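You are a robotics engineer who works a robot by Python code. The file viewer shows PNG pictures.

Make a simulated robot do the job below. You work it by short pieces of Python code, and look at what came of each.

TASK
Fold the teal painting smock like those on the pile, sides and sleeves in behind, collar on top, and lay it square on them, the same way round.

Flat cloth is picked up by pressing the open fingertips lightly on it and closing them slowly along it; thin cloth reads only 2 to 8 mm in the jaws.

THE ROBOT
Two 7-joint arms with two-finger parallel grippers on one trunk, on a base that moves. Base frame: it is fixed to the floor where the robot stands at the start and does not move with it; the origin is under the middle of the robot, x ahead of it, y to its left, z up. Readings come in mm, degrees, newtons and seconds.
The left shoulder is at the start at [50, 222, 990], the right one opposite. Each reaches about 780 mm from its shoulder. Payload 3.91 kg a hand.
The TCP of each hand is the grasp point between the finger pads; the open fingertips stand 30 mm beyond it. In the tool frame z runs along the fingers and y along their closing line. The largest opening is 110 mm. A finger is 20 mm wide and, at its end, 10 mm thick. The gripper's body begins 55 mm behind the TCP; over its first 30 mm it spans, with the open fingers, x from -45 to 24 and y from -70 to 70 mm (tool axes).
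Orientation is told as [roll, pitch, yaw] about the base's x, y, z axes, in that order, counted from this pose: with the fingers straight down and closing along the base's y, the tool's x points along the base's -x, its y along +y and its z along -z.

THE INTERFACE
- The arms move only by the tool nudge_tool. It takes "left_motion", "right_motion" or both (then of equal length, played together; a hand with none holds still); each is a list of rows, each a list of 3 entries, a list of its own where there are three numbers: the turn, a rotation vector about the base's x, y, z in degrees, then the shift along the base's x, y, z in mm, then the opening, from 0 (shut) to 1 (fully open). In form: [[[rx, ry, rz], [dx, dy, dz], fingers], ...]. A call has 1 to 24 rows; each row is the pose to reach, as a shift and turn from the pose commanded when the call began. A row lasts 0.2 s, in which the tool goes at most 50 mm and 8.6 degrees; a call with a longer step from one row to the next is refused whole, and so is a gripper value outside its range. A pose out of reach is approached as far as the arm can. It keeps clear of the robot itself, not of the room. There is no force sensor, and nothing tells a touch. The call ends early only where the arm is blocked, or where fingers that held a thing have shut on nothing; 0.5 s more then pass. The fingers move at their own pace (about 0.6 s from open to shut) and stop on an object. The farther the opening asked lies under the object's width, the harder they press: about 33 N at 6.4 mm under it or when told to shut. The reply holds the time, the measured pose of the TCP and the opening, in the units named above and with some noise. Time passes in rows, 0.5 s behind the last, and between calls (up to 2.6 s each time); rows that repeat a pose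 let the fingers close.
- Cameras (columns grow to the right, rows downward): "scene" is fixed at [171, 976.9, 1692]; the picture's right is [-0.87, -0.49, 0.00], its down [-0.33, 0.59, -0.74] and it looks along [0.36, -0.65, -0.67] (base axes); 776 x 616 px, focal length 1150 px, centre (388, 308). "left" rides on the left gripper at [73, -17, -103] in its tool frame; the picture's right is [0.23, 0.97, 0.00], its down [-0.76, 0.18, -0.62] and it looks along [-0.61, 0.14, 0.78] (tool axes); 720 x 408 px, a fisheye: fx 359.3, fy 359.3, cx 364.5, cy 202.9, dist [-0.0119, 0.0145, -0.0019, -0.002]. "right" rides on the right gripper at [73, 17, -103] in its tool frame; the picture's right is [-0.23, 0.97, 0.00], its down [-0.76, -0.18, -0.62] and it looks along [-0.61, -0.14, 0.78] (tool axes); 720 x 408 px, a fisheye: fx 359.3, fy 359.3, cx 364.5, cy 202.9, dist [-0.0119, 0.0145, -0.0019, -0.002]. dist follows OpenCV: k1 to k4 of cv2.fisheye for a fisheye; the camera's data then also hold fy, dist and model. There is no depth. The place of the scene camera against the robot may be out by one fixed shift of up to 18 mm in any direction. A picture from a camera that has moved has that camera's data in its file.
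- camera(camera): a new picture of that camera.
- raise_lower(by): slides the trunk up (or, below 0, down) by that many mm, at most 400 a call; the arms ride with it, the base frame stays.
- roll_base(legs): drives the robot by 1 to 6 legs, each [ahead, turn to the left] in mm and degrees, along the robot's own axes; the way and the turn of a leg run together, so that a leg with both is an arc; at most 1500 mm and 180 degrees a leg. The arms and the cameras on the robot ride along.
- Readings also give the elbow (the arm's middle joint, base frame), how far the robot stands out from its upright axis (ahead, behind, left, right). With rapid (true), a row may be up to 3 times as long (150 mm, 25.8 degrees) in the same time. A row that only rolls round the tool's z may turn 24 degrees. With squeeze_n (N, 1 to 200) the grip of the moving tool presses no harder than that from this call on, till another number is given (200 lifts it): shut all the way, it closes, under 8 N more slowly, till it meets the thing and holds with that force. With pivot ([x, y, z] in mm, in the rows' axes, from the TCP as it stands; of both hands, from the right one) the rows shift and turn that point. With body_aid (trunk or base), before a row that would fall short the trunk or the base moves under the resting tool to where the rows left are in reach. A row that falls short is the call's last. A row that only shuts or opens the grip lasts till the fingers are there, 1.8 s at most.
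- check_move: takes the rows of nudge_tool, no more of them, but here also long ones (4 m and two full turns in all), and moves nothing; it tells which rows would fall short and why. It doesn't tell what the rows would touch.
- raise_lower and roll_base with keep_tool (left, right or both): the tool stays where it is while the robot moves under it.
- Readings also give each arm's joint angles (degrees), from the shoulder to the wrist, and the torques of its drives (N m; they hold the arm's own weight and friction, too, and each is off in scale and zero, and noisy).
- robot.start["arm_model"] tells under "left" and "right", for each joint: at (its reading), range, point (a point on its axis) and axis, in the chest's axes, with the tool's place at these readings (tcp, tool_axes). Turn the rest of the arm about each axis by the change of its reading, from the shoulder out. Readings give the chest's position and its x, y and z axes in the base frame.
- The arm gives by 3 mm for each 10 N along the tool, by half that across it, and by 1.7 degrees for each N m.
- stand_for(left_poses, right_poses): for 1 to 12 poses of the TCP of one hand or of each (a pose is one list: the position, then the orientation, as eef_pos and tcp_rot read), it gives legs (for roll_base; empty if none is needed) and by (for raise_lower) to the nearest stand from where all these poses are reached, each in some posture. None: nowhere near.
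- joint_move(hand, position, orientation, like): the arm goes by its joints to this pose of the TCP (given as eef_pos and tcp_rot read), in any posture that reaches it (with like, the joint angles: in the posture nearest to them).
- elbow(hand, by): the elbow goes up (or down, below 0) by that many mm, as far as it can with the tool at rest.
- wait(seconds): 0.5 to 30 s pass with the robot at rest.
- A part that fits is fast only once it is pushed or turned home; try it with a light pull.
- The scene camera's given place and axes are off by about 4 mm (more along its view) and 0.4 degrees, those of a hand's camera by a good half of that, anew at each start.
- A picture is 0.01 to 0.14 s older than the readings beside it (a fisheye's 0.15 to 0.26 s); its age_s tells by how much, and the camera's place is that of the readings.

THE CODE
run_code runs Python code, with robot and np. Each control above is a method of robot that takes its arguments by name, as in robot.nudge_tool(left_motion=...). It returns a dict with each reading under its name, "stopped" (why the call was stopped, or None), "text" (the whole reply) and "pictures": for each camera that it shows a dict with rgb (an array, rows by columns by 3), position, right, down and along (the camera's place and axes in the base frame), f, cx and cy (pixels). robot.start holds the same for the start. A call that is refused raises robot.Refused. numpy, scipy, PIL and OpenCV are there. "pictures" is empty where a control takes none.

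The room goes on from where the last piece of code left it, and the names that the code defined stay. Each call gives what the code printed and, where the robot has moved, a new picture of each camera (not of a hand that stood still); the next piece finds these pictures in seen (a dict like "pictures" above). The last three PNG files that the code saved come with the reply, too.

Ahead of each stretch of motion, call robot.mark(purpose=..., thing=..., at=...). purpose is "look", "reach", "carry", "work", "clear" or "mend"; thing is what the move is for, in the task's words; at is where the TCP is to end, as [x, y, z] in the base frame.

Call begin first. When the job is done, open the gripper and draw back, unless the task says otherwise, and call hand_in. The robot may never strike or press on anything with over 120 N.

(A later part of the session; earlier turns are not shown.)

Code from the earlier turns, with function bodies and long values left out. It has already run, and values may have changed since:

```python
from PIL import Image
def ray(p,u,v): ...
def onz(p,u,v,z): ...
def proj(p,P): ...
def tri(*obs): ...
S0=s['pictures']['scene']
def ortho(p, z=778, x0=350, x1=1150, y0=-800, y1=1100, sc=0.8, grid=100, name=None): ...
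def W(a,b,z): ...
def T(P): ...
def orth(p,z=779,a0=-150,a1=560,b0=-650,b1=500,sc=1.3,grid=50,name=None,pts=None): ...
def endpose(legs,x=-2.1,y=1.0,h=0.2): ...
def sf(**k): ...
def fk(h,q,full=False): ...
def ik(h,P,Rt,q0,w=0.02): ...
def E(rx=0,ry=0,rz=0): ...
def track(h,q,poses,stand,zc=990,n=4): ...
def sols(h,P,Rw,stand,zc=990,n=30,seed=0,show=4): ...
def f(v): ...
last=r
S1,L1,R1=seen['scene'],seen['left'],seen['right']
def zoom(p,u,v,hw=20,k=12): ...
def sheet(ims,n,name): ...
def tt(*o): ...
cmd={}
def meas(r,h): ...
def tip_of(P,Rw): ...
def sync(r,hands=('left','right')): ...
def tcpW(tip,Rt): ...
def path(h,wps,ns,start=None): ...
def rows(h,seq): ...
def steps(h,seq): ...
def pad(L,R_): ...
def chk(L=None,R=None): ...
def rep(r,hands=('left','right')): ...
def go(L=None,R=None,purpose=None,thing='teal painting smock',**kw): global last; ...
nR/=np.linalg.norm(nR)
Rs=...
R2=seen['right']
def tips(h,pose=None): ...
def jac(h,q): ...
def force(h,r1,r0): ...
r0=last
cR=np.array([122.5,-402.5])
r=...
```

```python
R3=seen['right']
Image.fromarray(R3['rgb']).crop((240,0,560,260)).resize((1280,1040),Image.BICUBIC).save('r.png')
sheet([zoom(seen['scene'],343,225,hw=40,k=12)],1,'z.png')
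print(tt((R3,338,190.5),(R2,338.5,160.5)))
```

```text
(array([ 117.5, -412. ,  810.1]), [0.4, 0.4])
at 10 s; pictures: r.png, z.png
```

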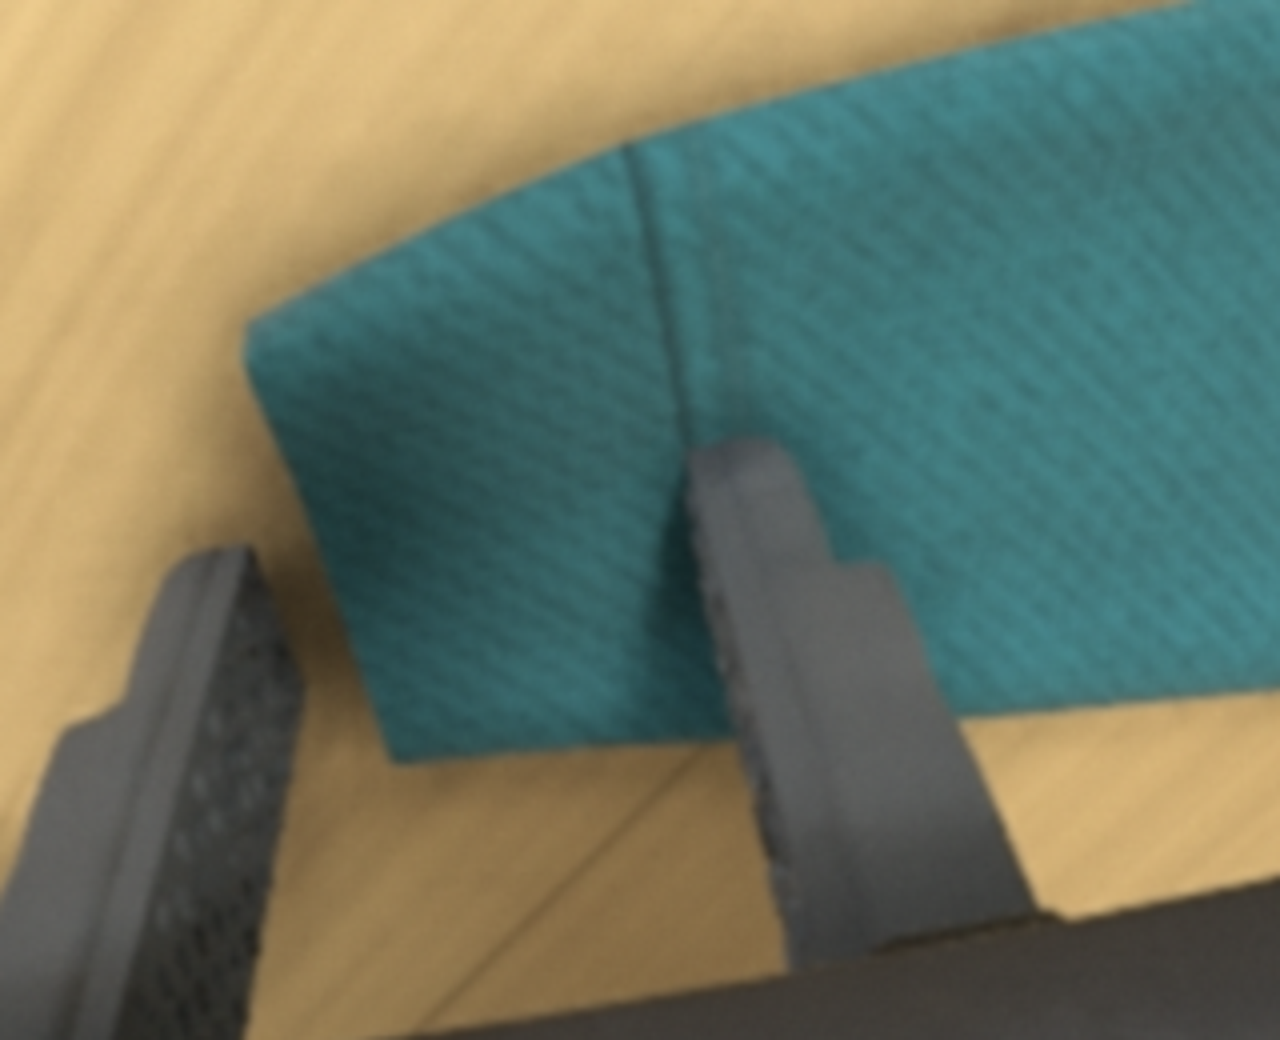

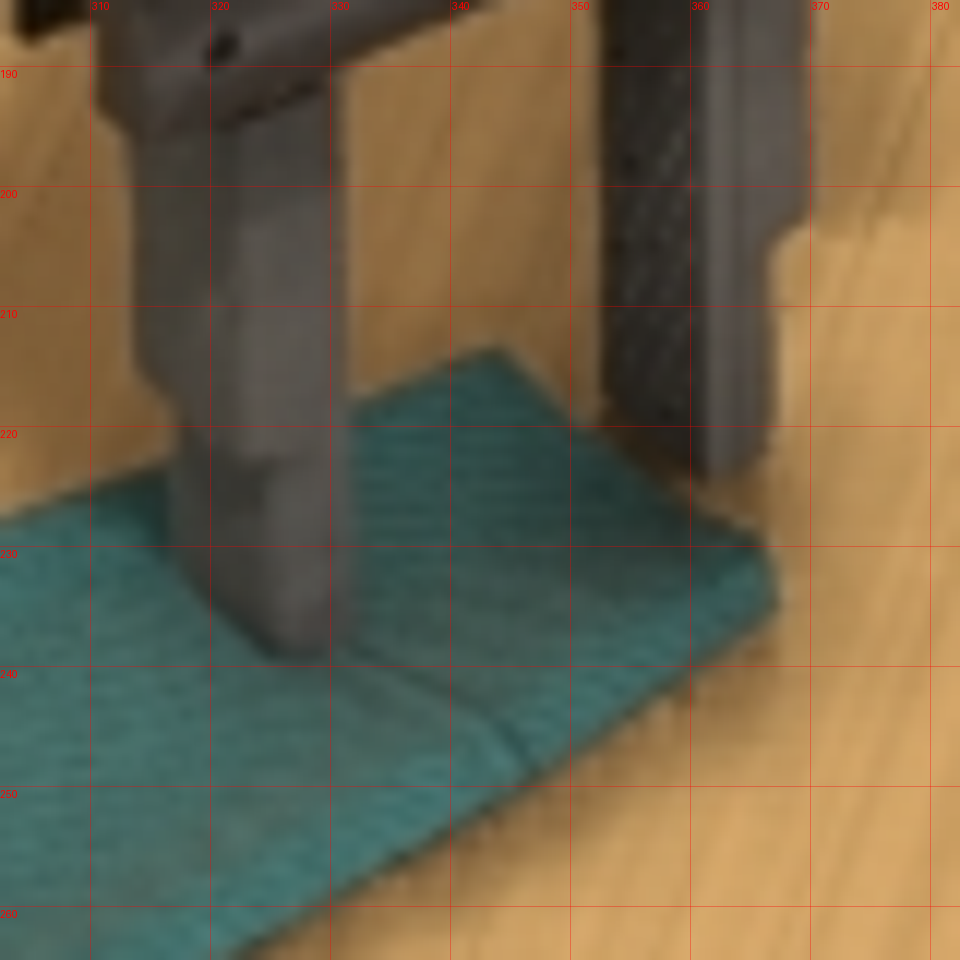

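```python
seq=[]
for g,sh in [(38,4),(31,8),(24,11),(18,14),(13,18),(0,20),(0,20),(0,20)]:
    seq.append((np.array([*(cR+sh*nR[:2]),776.5]),E(rz=-41),g))
r=go(R=seq,purpose='reach',thing='right cuff of the teal painting smock')
Image.fromarray(robot.camera(camera='right')['pictures']['right']['rgb']).crop((240,0,560,260)).resize((1280,1040),Image.BICUBIC).save('r.png')
print(force('right',r,r0))
```

```text
right tip [ 136.  -387.9  781.9] err [ 0.3 -0.4  5.4] rot [  0.1  -0.2 -40.8] gap 3.4 
   q [119.6, 84.6, -119.1, 114.6, -87.6, 89.0, -109.2] tau [1.82, -5.04, 1.88, -0.26, 0.28, -0.88, 0.01] elb [-124. -514. 1005.]
t 11.8 stopped None chest [-224.    2.  991.]
[-1.6 -1.6  9.4]
at 12 s; pictures: scene, right, r.png
```

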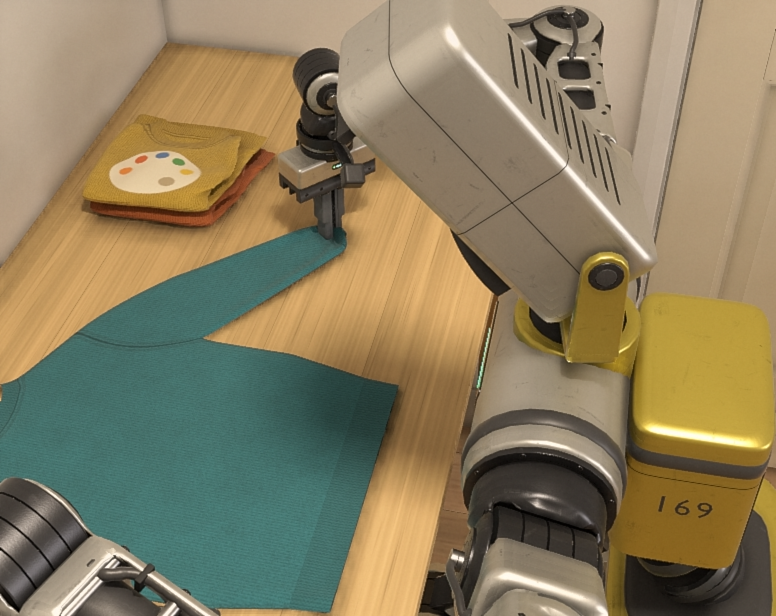

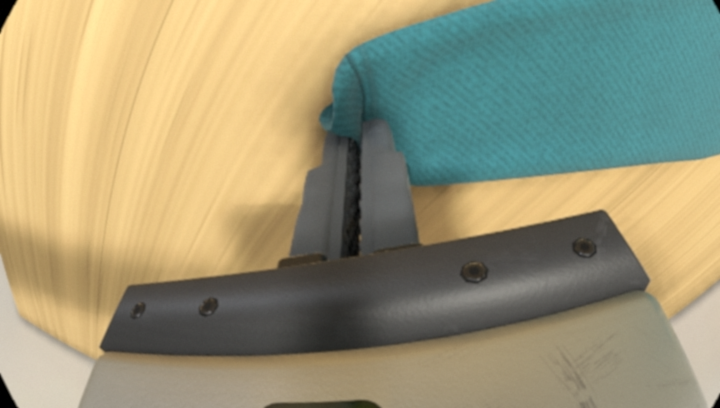

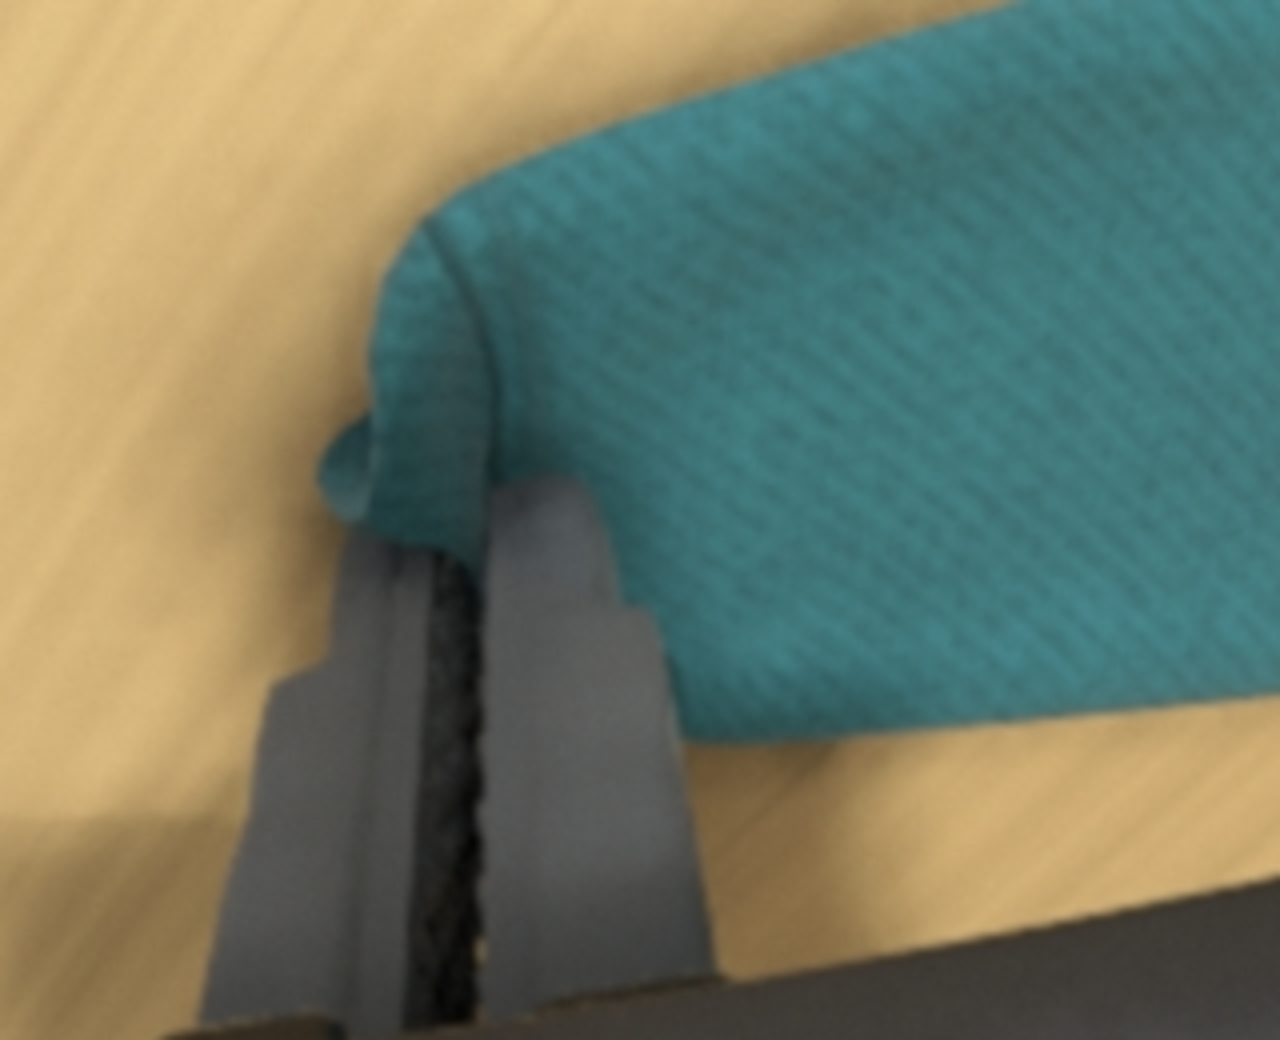

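```python
seq=path('right',[((138,-378,805),E(rz=-38),0),((140,-320,865),E(rz=-20),0),((140,-245,900),E(rz=0),0)],[2,3,3])
r=go(R=seq,purpose='work',thing='right sleeve of the teal painting smock')
```

```text
right tip [ 140.3 -245.3  900.3] err [ 0.3 -0.3  0.3] rot [0.1 0.  0.1] gap 3.1 
   q [128.6, 60.9, -108.9, 117.4, -66.8, 95.3, -125.0] tau [5.72, -3.87, 4.46, -2.9, 0.12, -0.09, 0.02] elb [ -38. -469. 1085.]
t 14.1 stopped None chest [-223.    2.  990.]
at 14 s; pictures: scene, right
```

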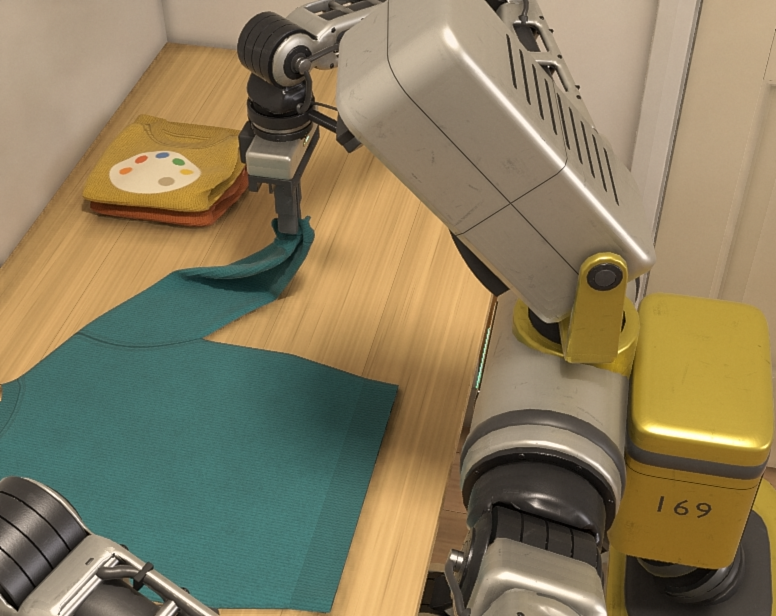

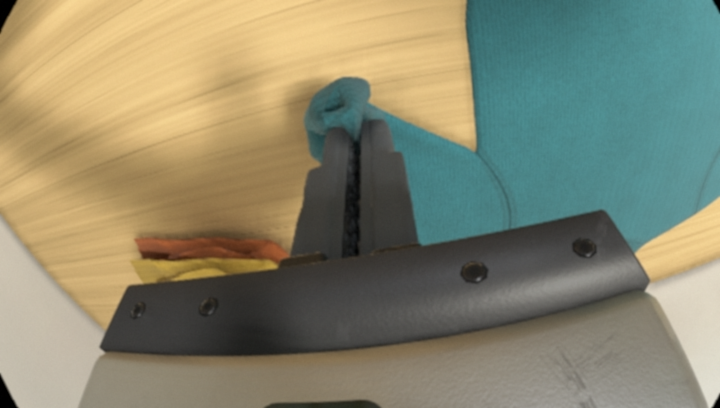

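```python
def crop(p,box,k,name): 
    Image.fromarray(p['rgb']).crop(box).resize(((box[2]-box[0])*k,(box[3]-box[1])*k),Image.BICUBIC).save(name)
R4=seen['right']
crop(seen['scene'],(120,190,340,360),6,'z.png');crop(R4,(120,50,440,300),4,'r.png')
orth(seen['scene'],name='o1.png')
```

```text
at 14 s; pictures: z.png, r.png, o1.png
```

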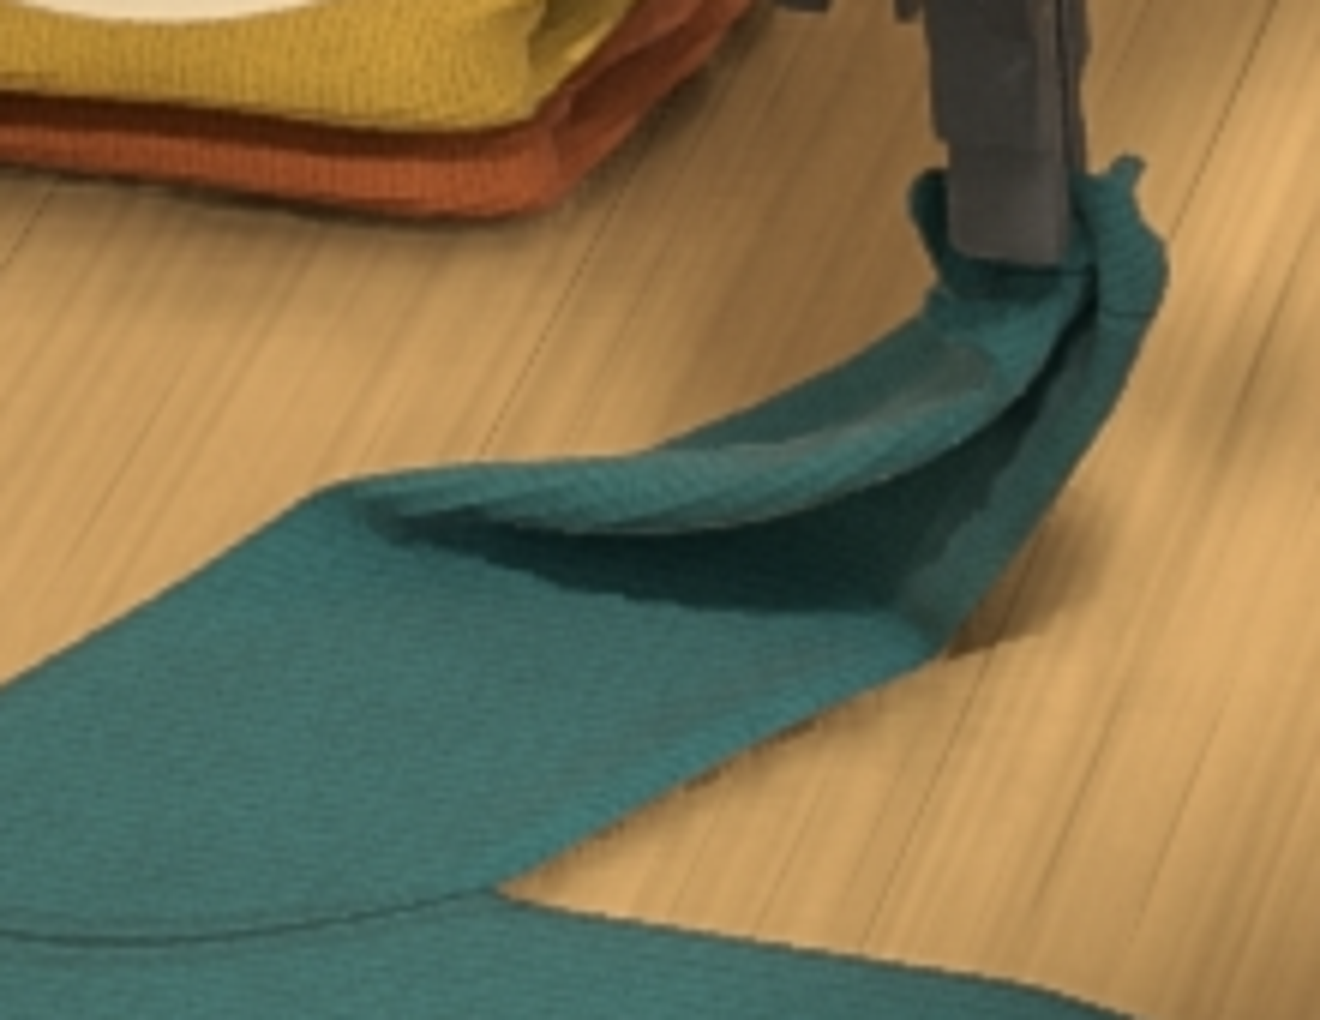

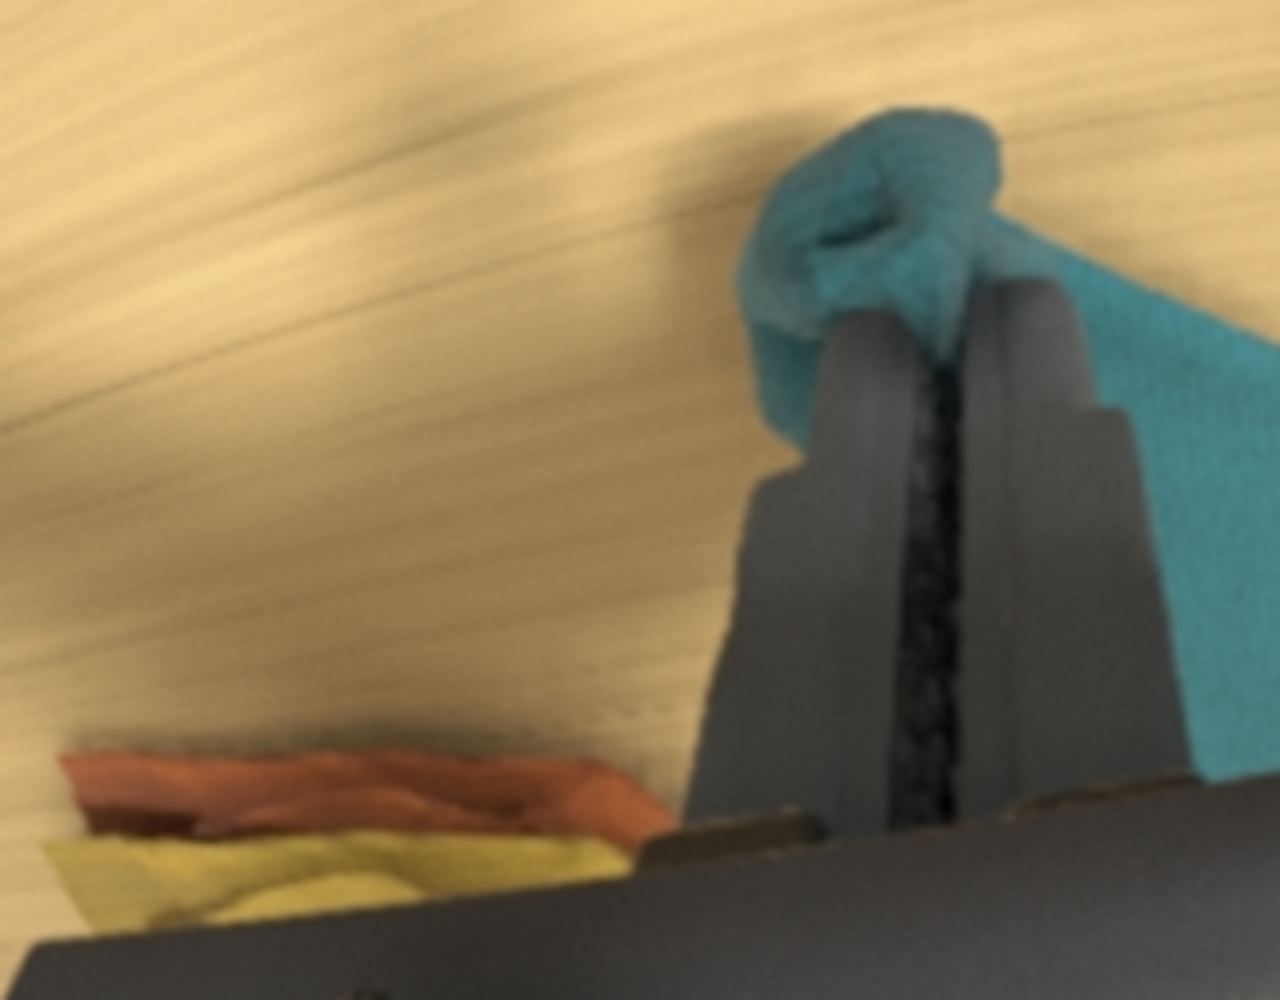

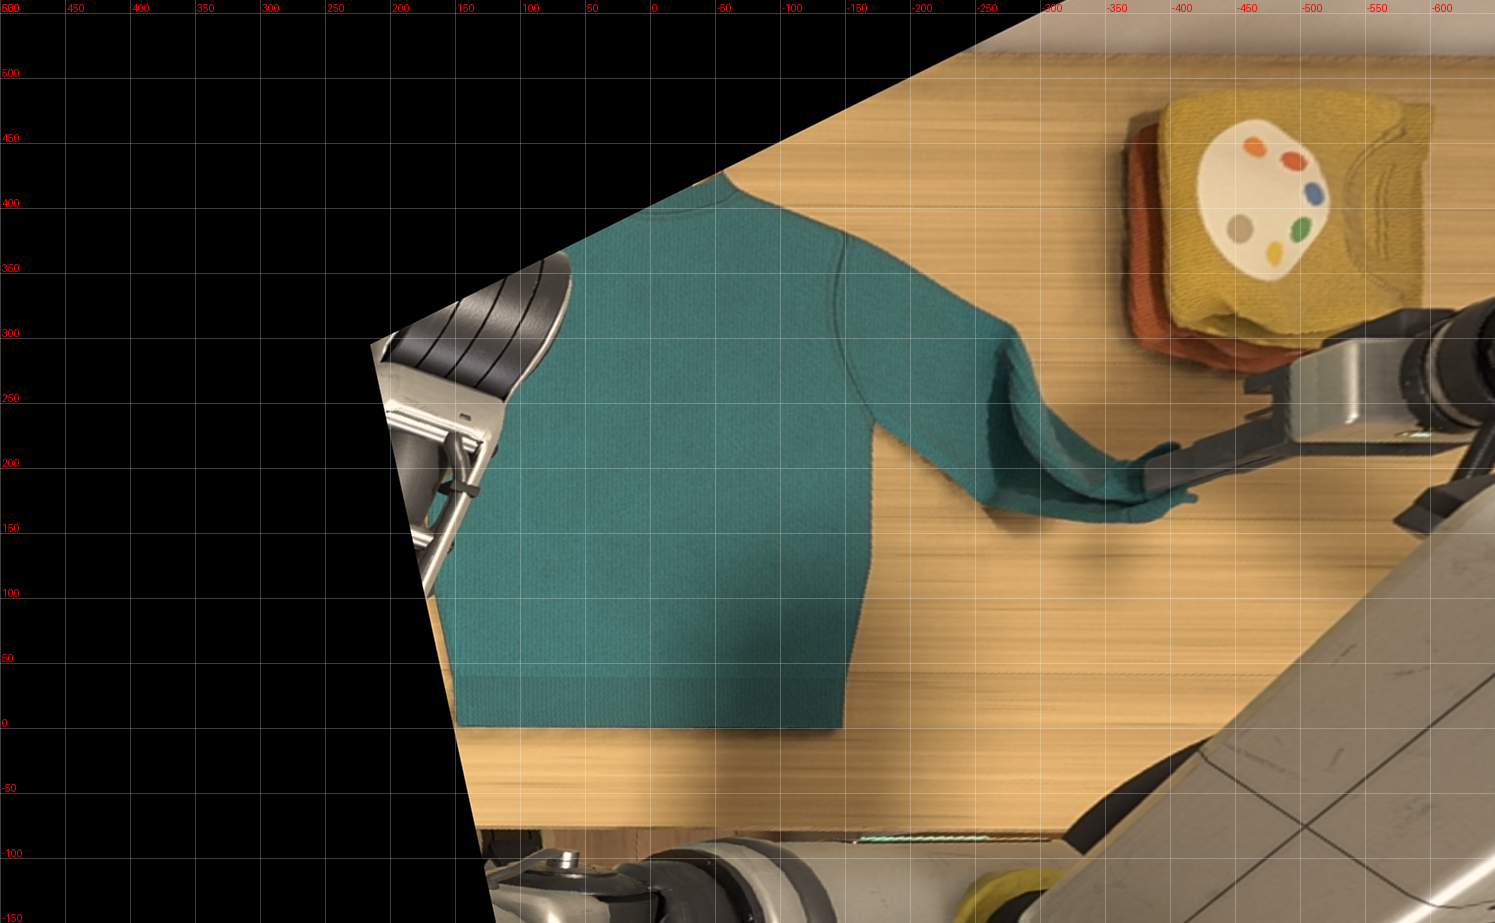

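```python
seq=path('right',[((140,-170,878),E(rz=15),0),((140,-108,822),E(rz=30),0)],[3,3])
r=go(R=seq,purpose='work',thing='right sleeve of the teal painting smock')
Sx=robot.camera(camera='scene')['pictures']['scene']
crop(Sx,(70,230,340,430),5,'z.png');orth(Sx,name='o1.png')
```

```text
right tip [ 139.8 -108.6  821.6] err [-0.2 -0.6 -0.4] rot [-0.2  0.  30. ] gap 3.1 
   q [114.7, 36.9, -107.2, 118.4, -73.5, 79.6, -132.5] tau [7.12, -0.83, 4.57, -2.75, 0.09, -0.12, -0.03] elb [  60. -381. 1089.]
t 15.8 stopped None chest [-224.    2.  990.]
at 16 s; pictures: scene, right, z.png, o1.png
```

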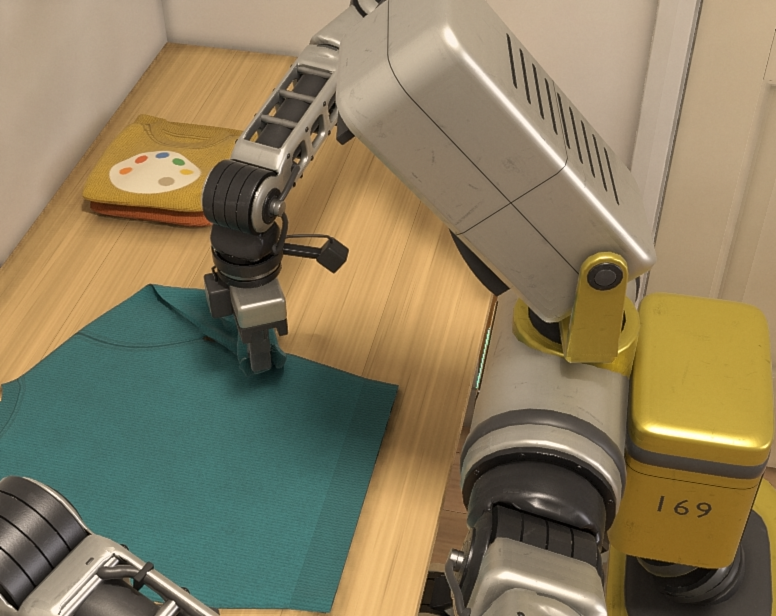

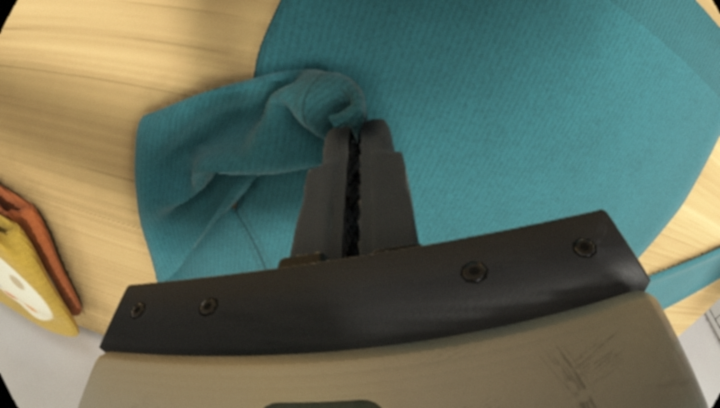

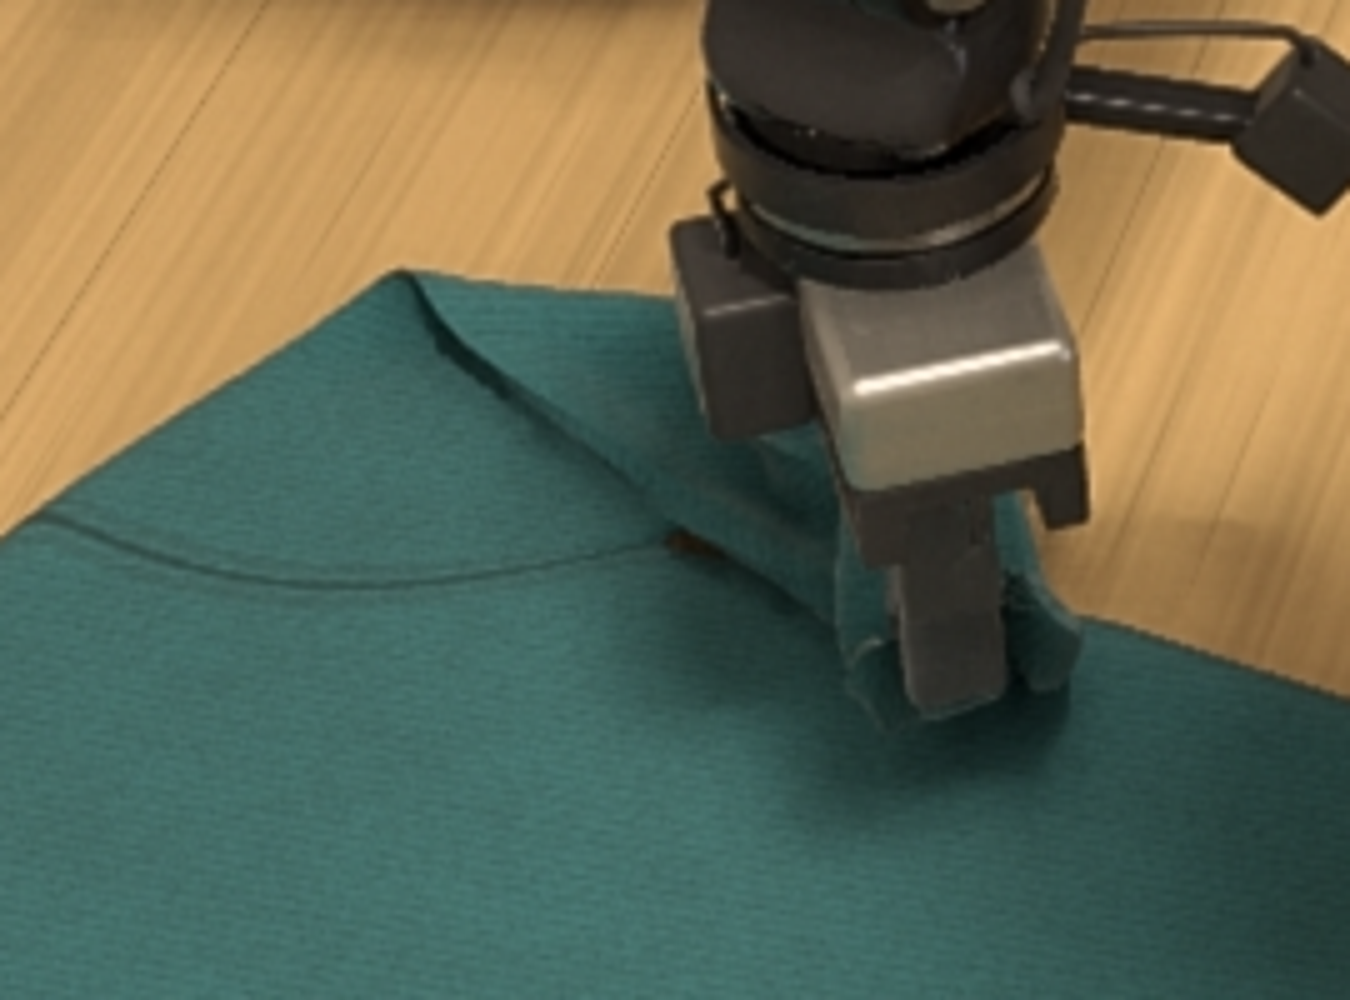

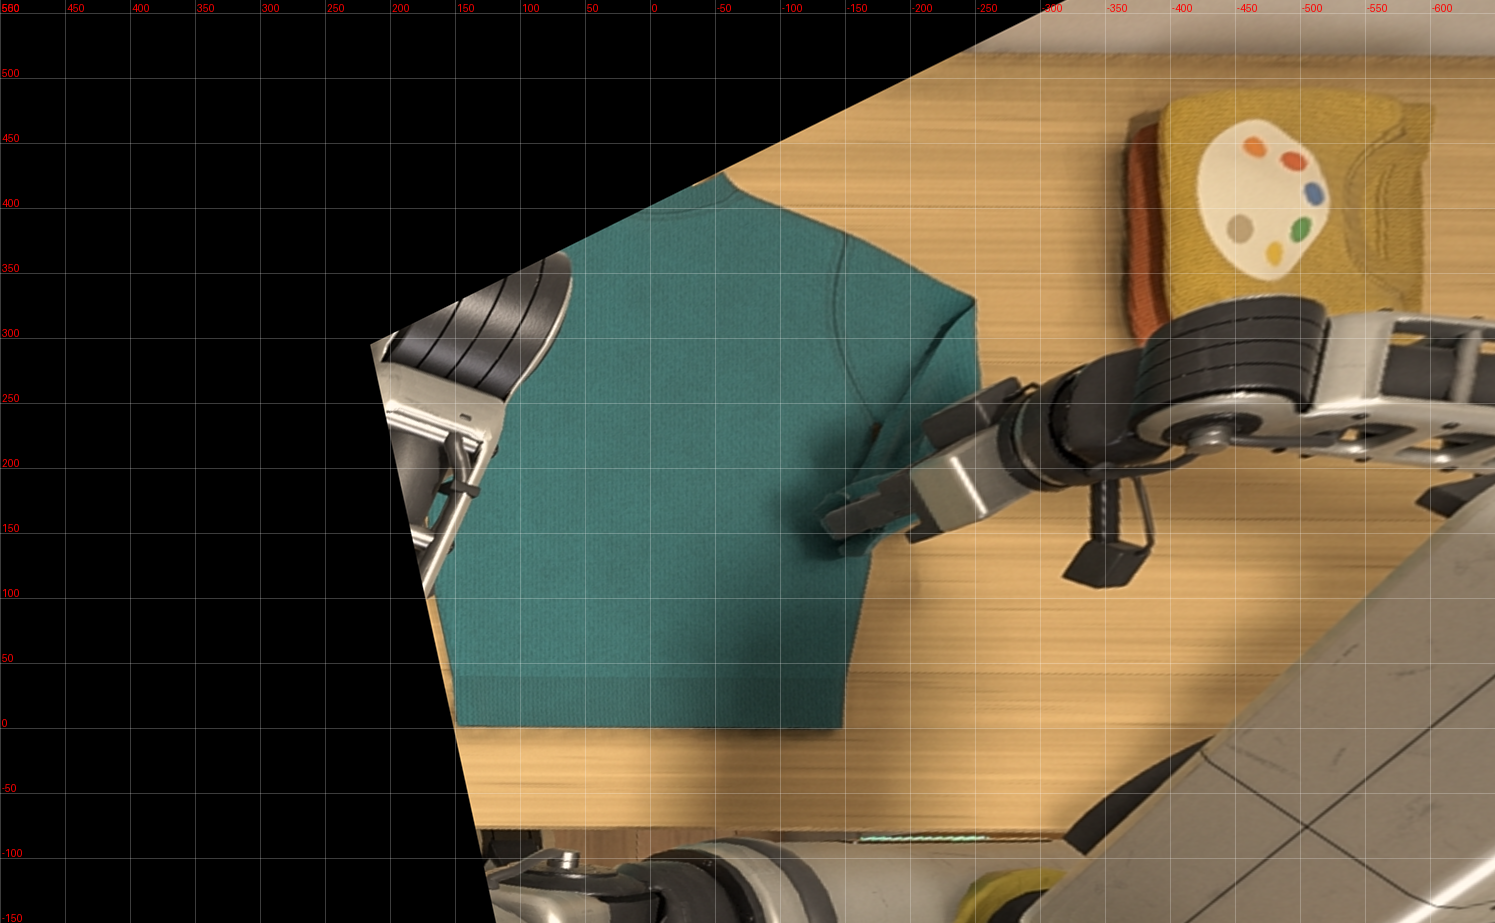

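```python
Rs=path('right',[((128,-65,880),E(rx=-8,rz=34),0),((112,-10,845),E(rx=-20,rz=38),0),((102,27,797),E(rx=-30,rz=40),0)],[3,2,3])
chk(R=Rs)
nL=np.array([0.66,-0.75,0]);nL/=np.linalg.norm(nL)
cL=np.array([113,414,0])+14*nL
Ls=[(np.array([cL[0],cL[1],800]),E(rz=41),36),(np.array([140,245,930]),E(),0),(np.array([128,65,880]),E(rx=8,rz=-34),0),(np.array([102,-27,797]),E(rx=30,rz=-40),0),(np.array([330,150,790]),E(ry=-15),0),(np.array([330,-150,790]),E(ry=-35),0)]
chk(L=Ls)
```

```text
R 8 [38.3  6.3]
every row is in reach
L 6 [300.2  48.6]
left hand would fall short: row 3, 4, 5, 6 (row 3: joint 1, 2 at its end (1 is at the shoulder); short by 49.0 mm and 9.0 degrees; the last pose is in reach with the trunk moved by -150.0 mm; with body_aid the robot looks for a place from which the rows are in reach)
at 16 s; pictures: scene
```

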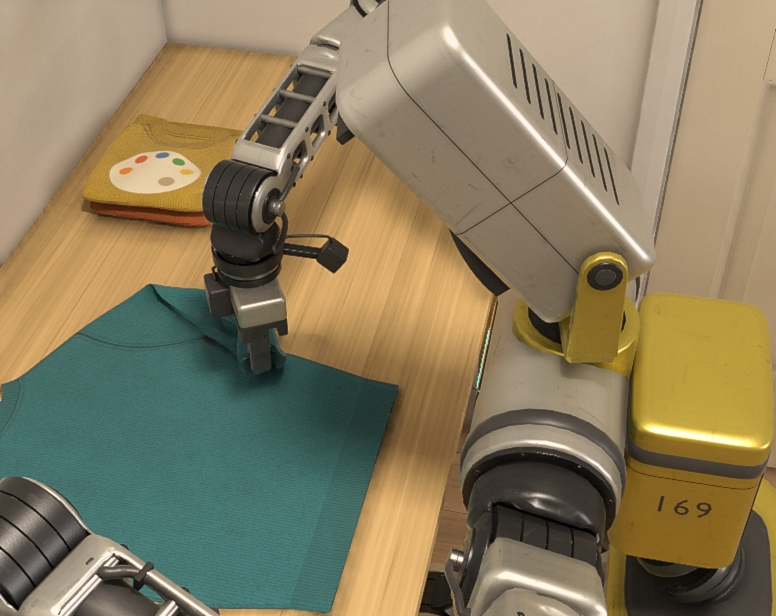

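```python
r=go(R=Rs,purpose='work',thing='right sleeve of the teal painting smock')
Sx=robot.camera(camera='scene')['pictures']['scene']
Lx=robot.camera(camera='left')['pictures']['left']
orth(Sx,name='o1.png',b0=-350,b1=300,a0=-50,a1=480,sc=2);orth(robot.camera(camera='right')['pictures']['right'],name='o2.png',b0=-350,b1=300,a0=-50,a1=480,sc=2)
```

```text
right tip [102.1  26.4 796.9] err [ 0.1 -0.6 -0.1] rot [-29.8   0.1  39.8] gap 3.1 
   q [119.6, -11.8, -110.1, 105.0, -76.8, 87.2, -111.2] tau [6.45, 3.52, 3.62, -2.51, -0.35, 0.48, 0.01] elb [  81. -138. 1126.]
t 17.9 stopped None chest [-223.    2.  990.]
at 18 s; pictures: scene, right, o1.png, o2.png
```

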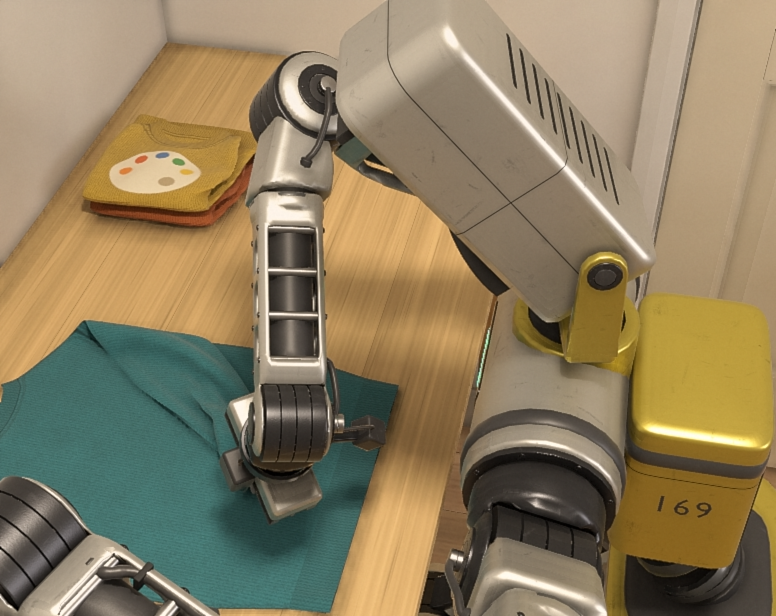

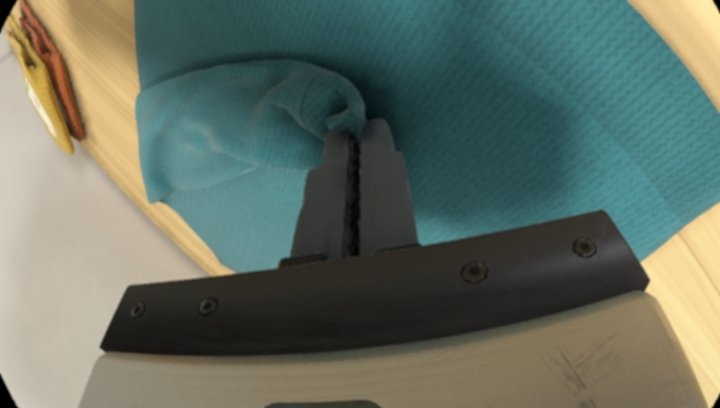

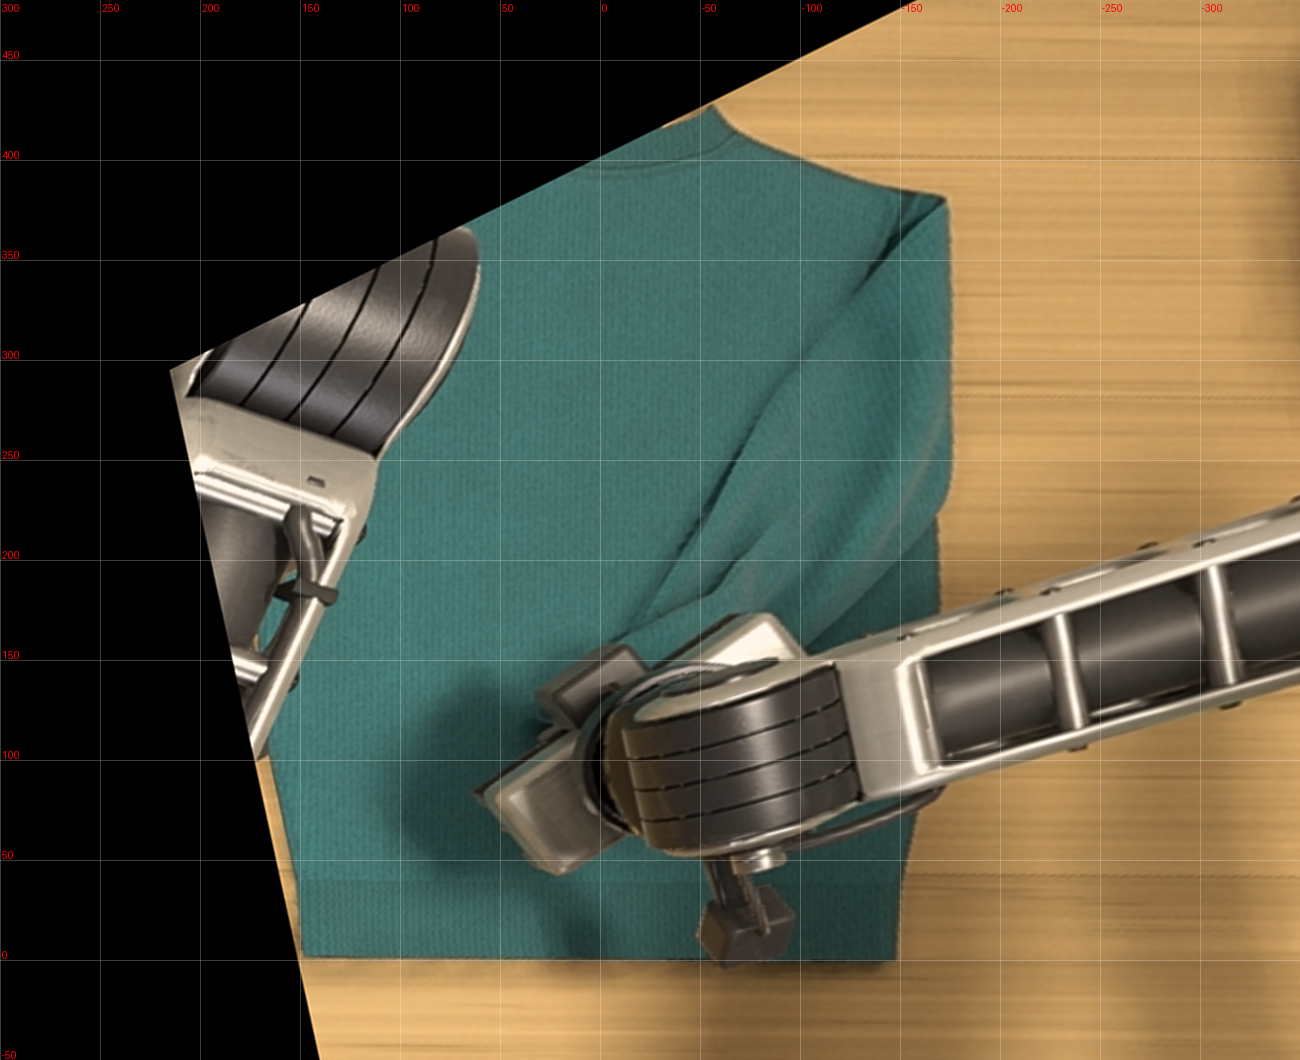

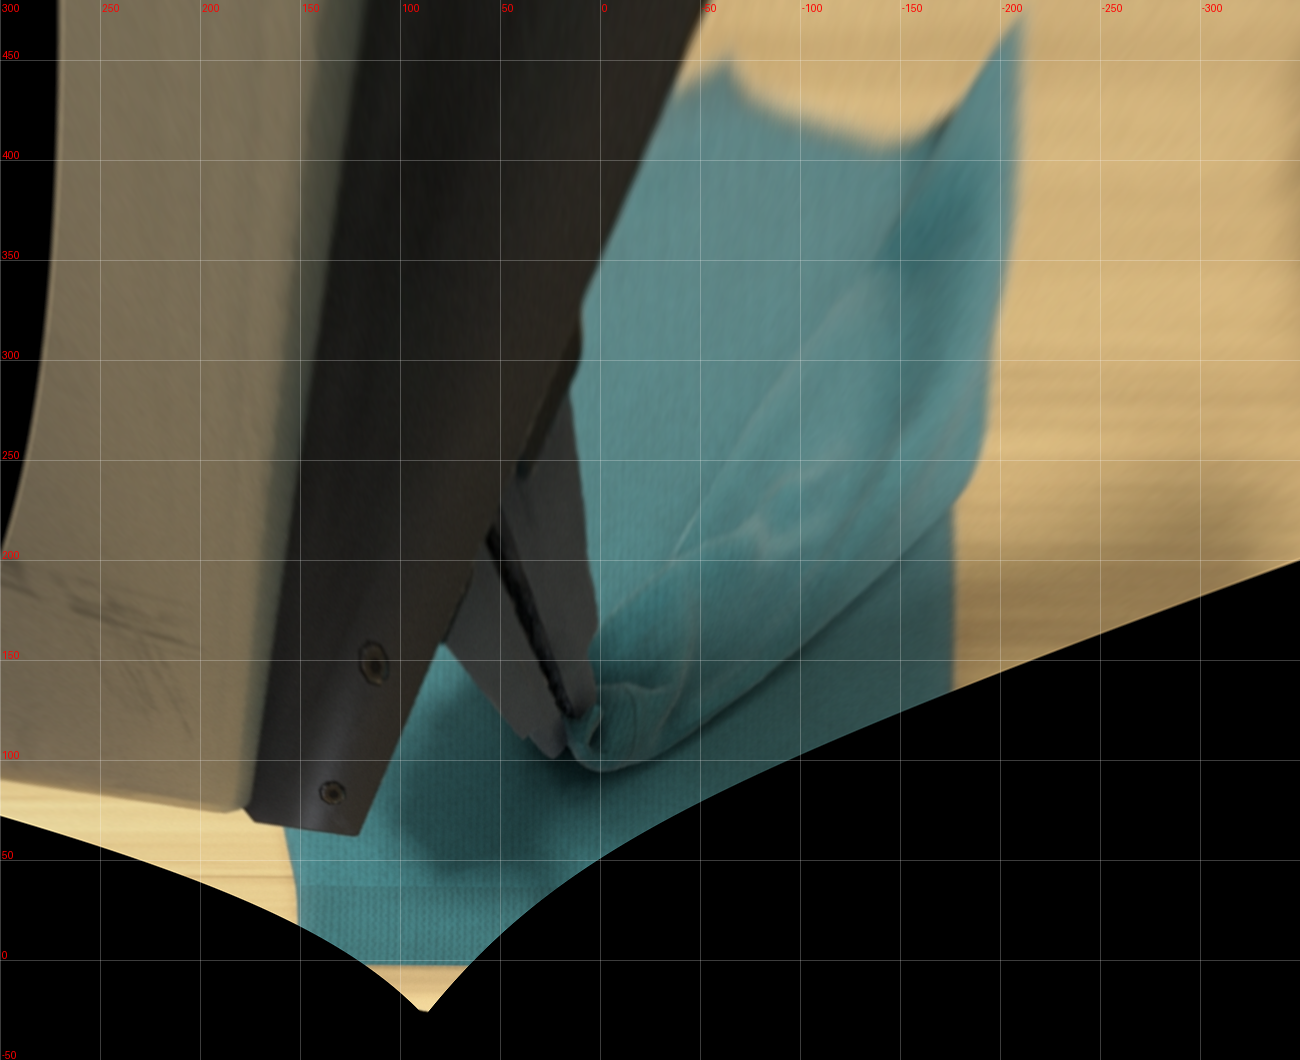

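```python
p0,R0_,_=cmd['right']
seq=[(p0+[0,0,-3],R0_,20),(p0+[-2,2,-3],R0_,38)]
seq+=path('right',[((92,38,830),E(rx=-24,rz=38),38),((190,-40,905),E(rx=-5,rz=15),38),((345,-160,890),E(ry=-8),38)],[2,5,6],start=seq[-1])
print(steps('right',seq))
r=go(R=seq,purpose='clear',thing='right sleeve of the teal painting smock')
Sx=robot.camera(camera='scene')['pictures']['scene']
orth(Sx,name='o1.png',b0=-350,b1=300,a0=-50,a1=480,sc=2)
```

```text
[37.9  6. ]
right tip [ 345.2 -159.9  890.3] err [0.2 0.1 0.3] rot [-0.  -7.8  0.1] gap 38.0 
   q [112.6, 26.7, -106.2, 69.5, -74.3, 86.1, -139.1] tau [10.52, -1.55, 4.3, -2.92, -0.08, -0.03, 0.06] elb [  85. -334. 1091.]
t 21.8 stopped None chest [-223.    2.  991.]
at 22 s; pictures: scene, right, o1.png
```

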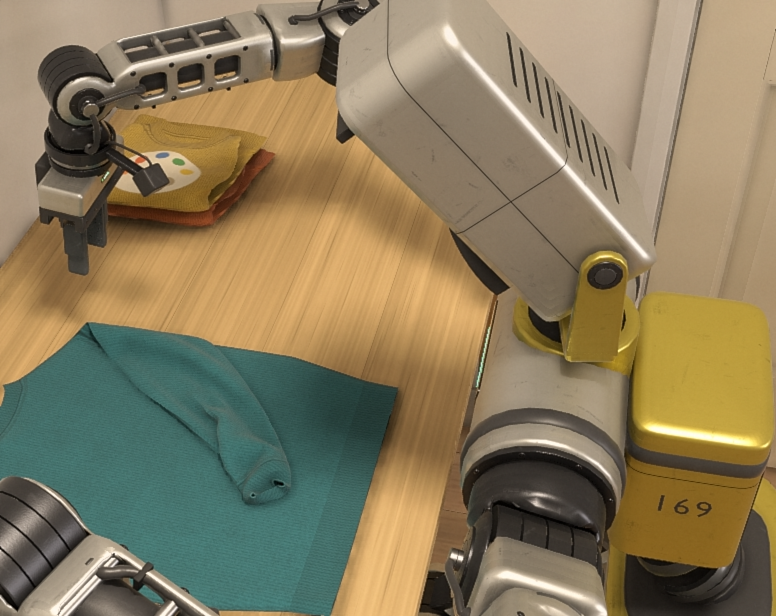

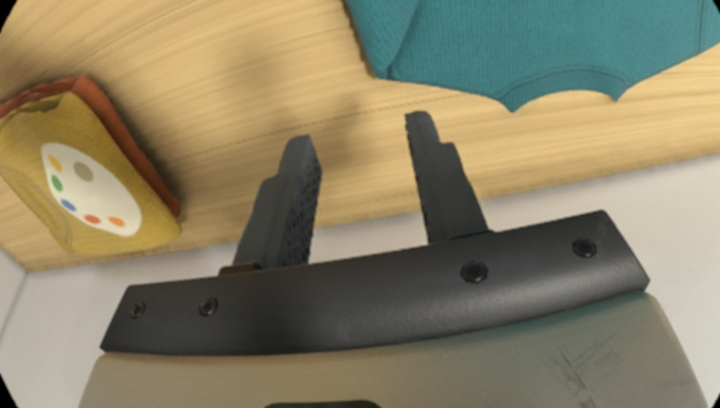

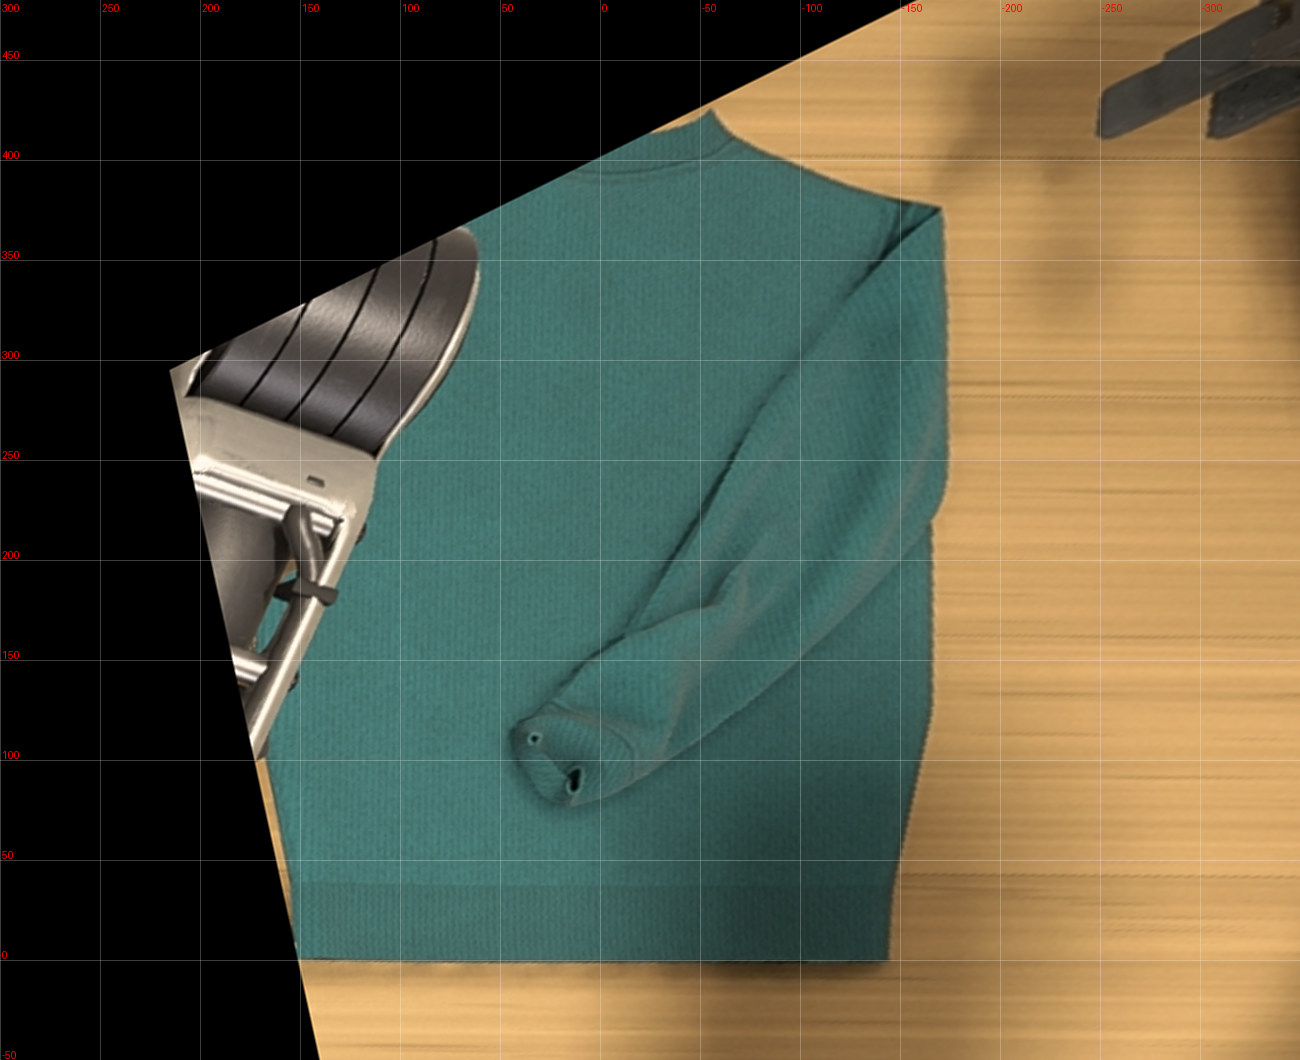

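```python
R5=seen['right']
crop(Sx,(190,400,330,520),9,'z.png')
crop(R5,(0,60,220,280),6,'r.png')
dots={'orange':((125.5,170.3),(117,222)),'red':((141,159),(92,219)),'blue':((162,154.8),(68,205)),'green':((178.3,161.3),(57,183)),'yellow':((186,171.5),(55,163)),'grey':((166,181),(84,171))}
for k,(a,b) in dots.items(): print(k,tt((S0,a[0]+2.5,a[1]+1.5),(R5,*b)),tt((S0,*a),(R5,*b)))
```

```text
orange (array([ 394. , -375.3,  848.8]), [1.7, 1.7]) (array([ 416. , -411.6,  822.9]), [2.1, 2.1])
red (array([ 378.1, -389.4,  857.3]), [0.7, 0.7]) (array([ 389.1, -408.5,  845. ]), [2.2, 2.2])
blue (array([ 359.6, -409.9,  852.7]), [0.5, 0.5]) (array([ 361.3, -410.2,  853.5]), [1.4, 1.4])
green (array([ 342. , -416.9,  841.5]), [1.1, 1.1]) (array([ 340.2, -408.1,  848.4]), [0.5, 0.5])
yellow (array([ 324.8, -398.2,  841.7]), [1.5, 1.5]) (array([ 321.8, -385.7,  851.6]), [0.1, 0.1])
grey (array([ 339.4, -367.6,  846.2]), [1.3, 1.3]) (array([ 330.3, -342.7,  866.1]), [0.1, 0.1])
at 22 s; pictures: z.png, r.png
```

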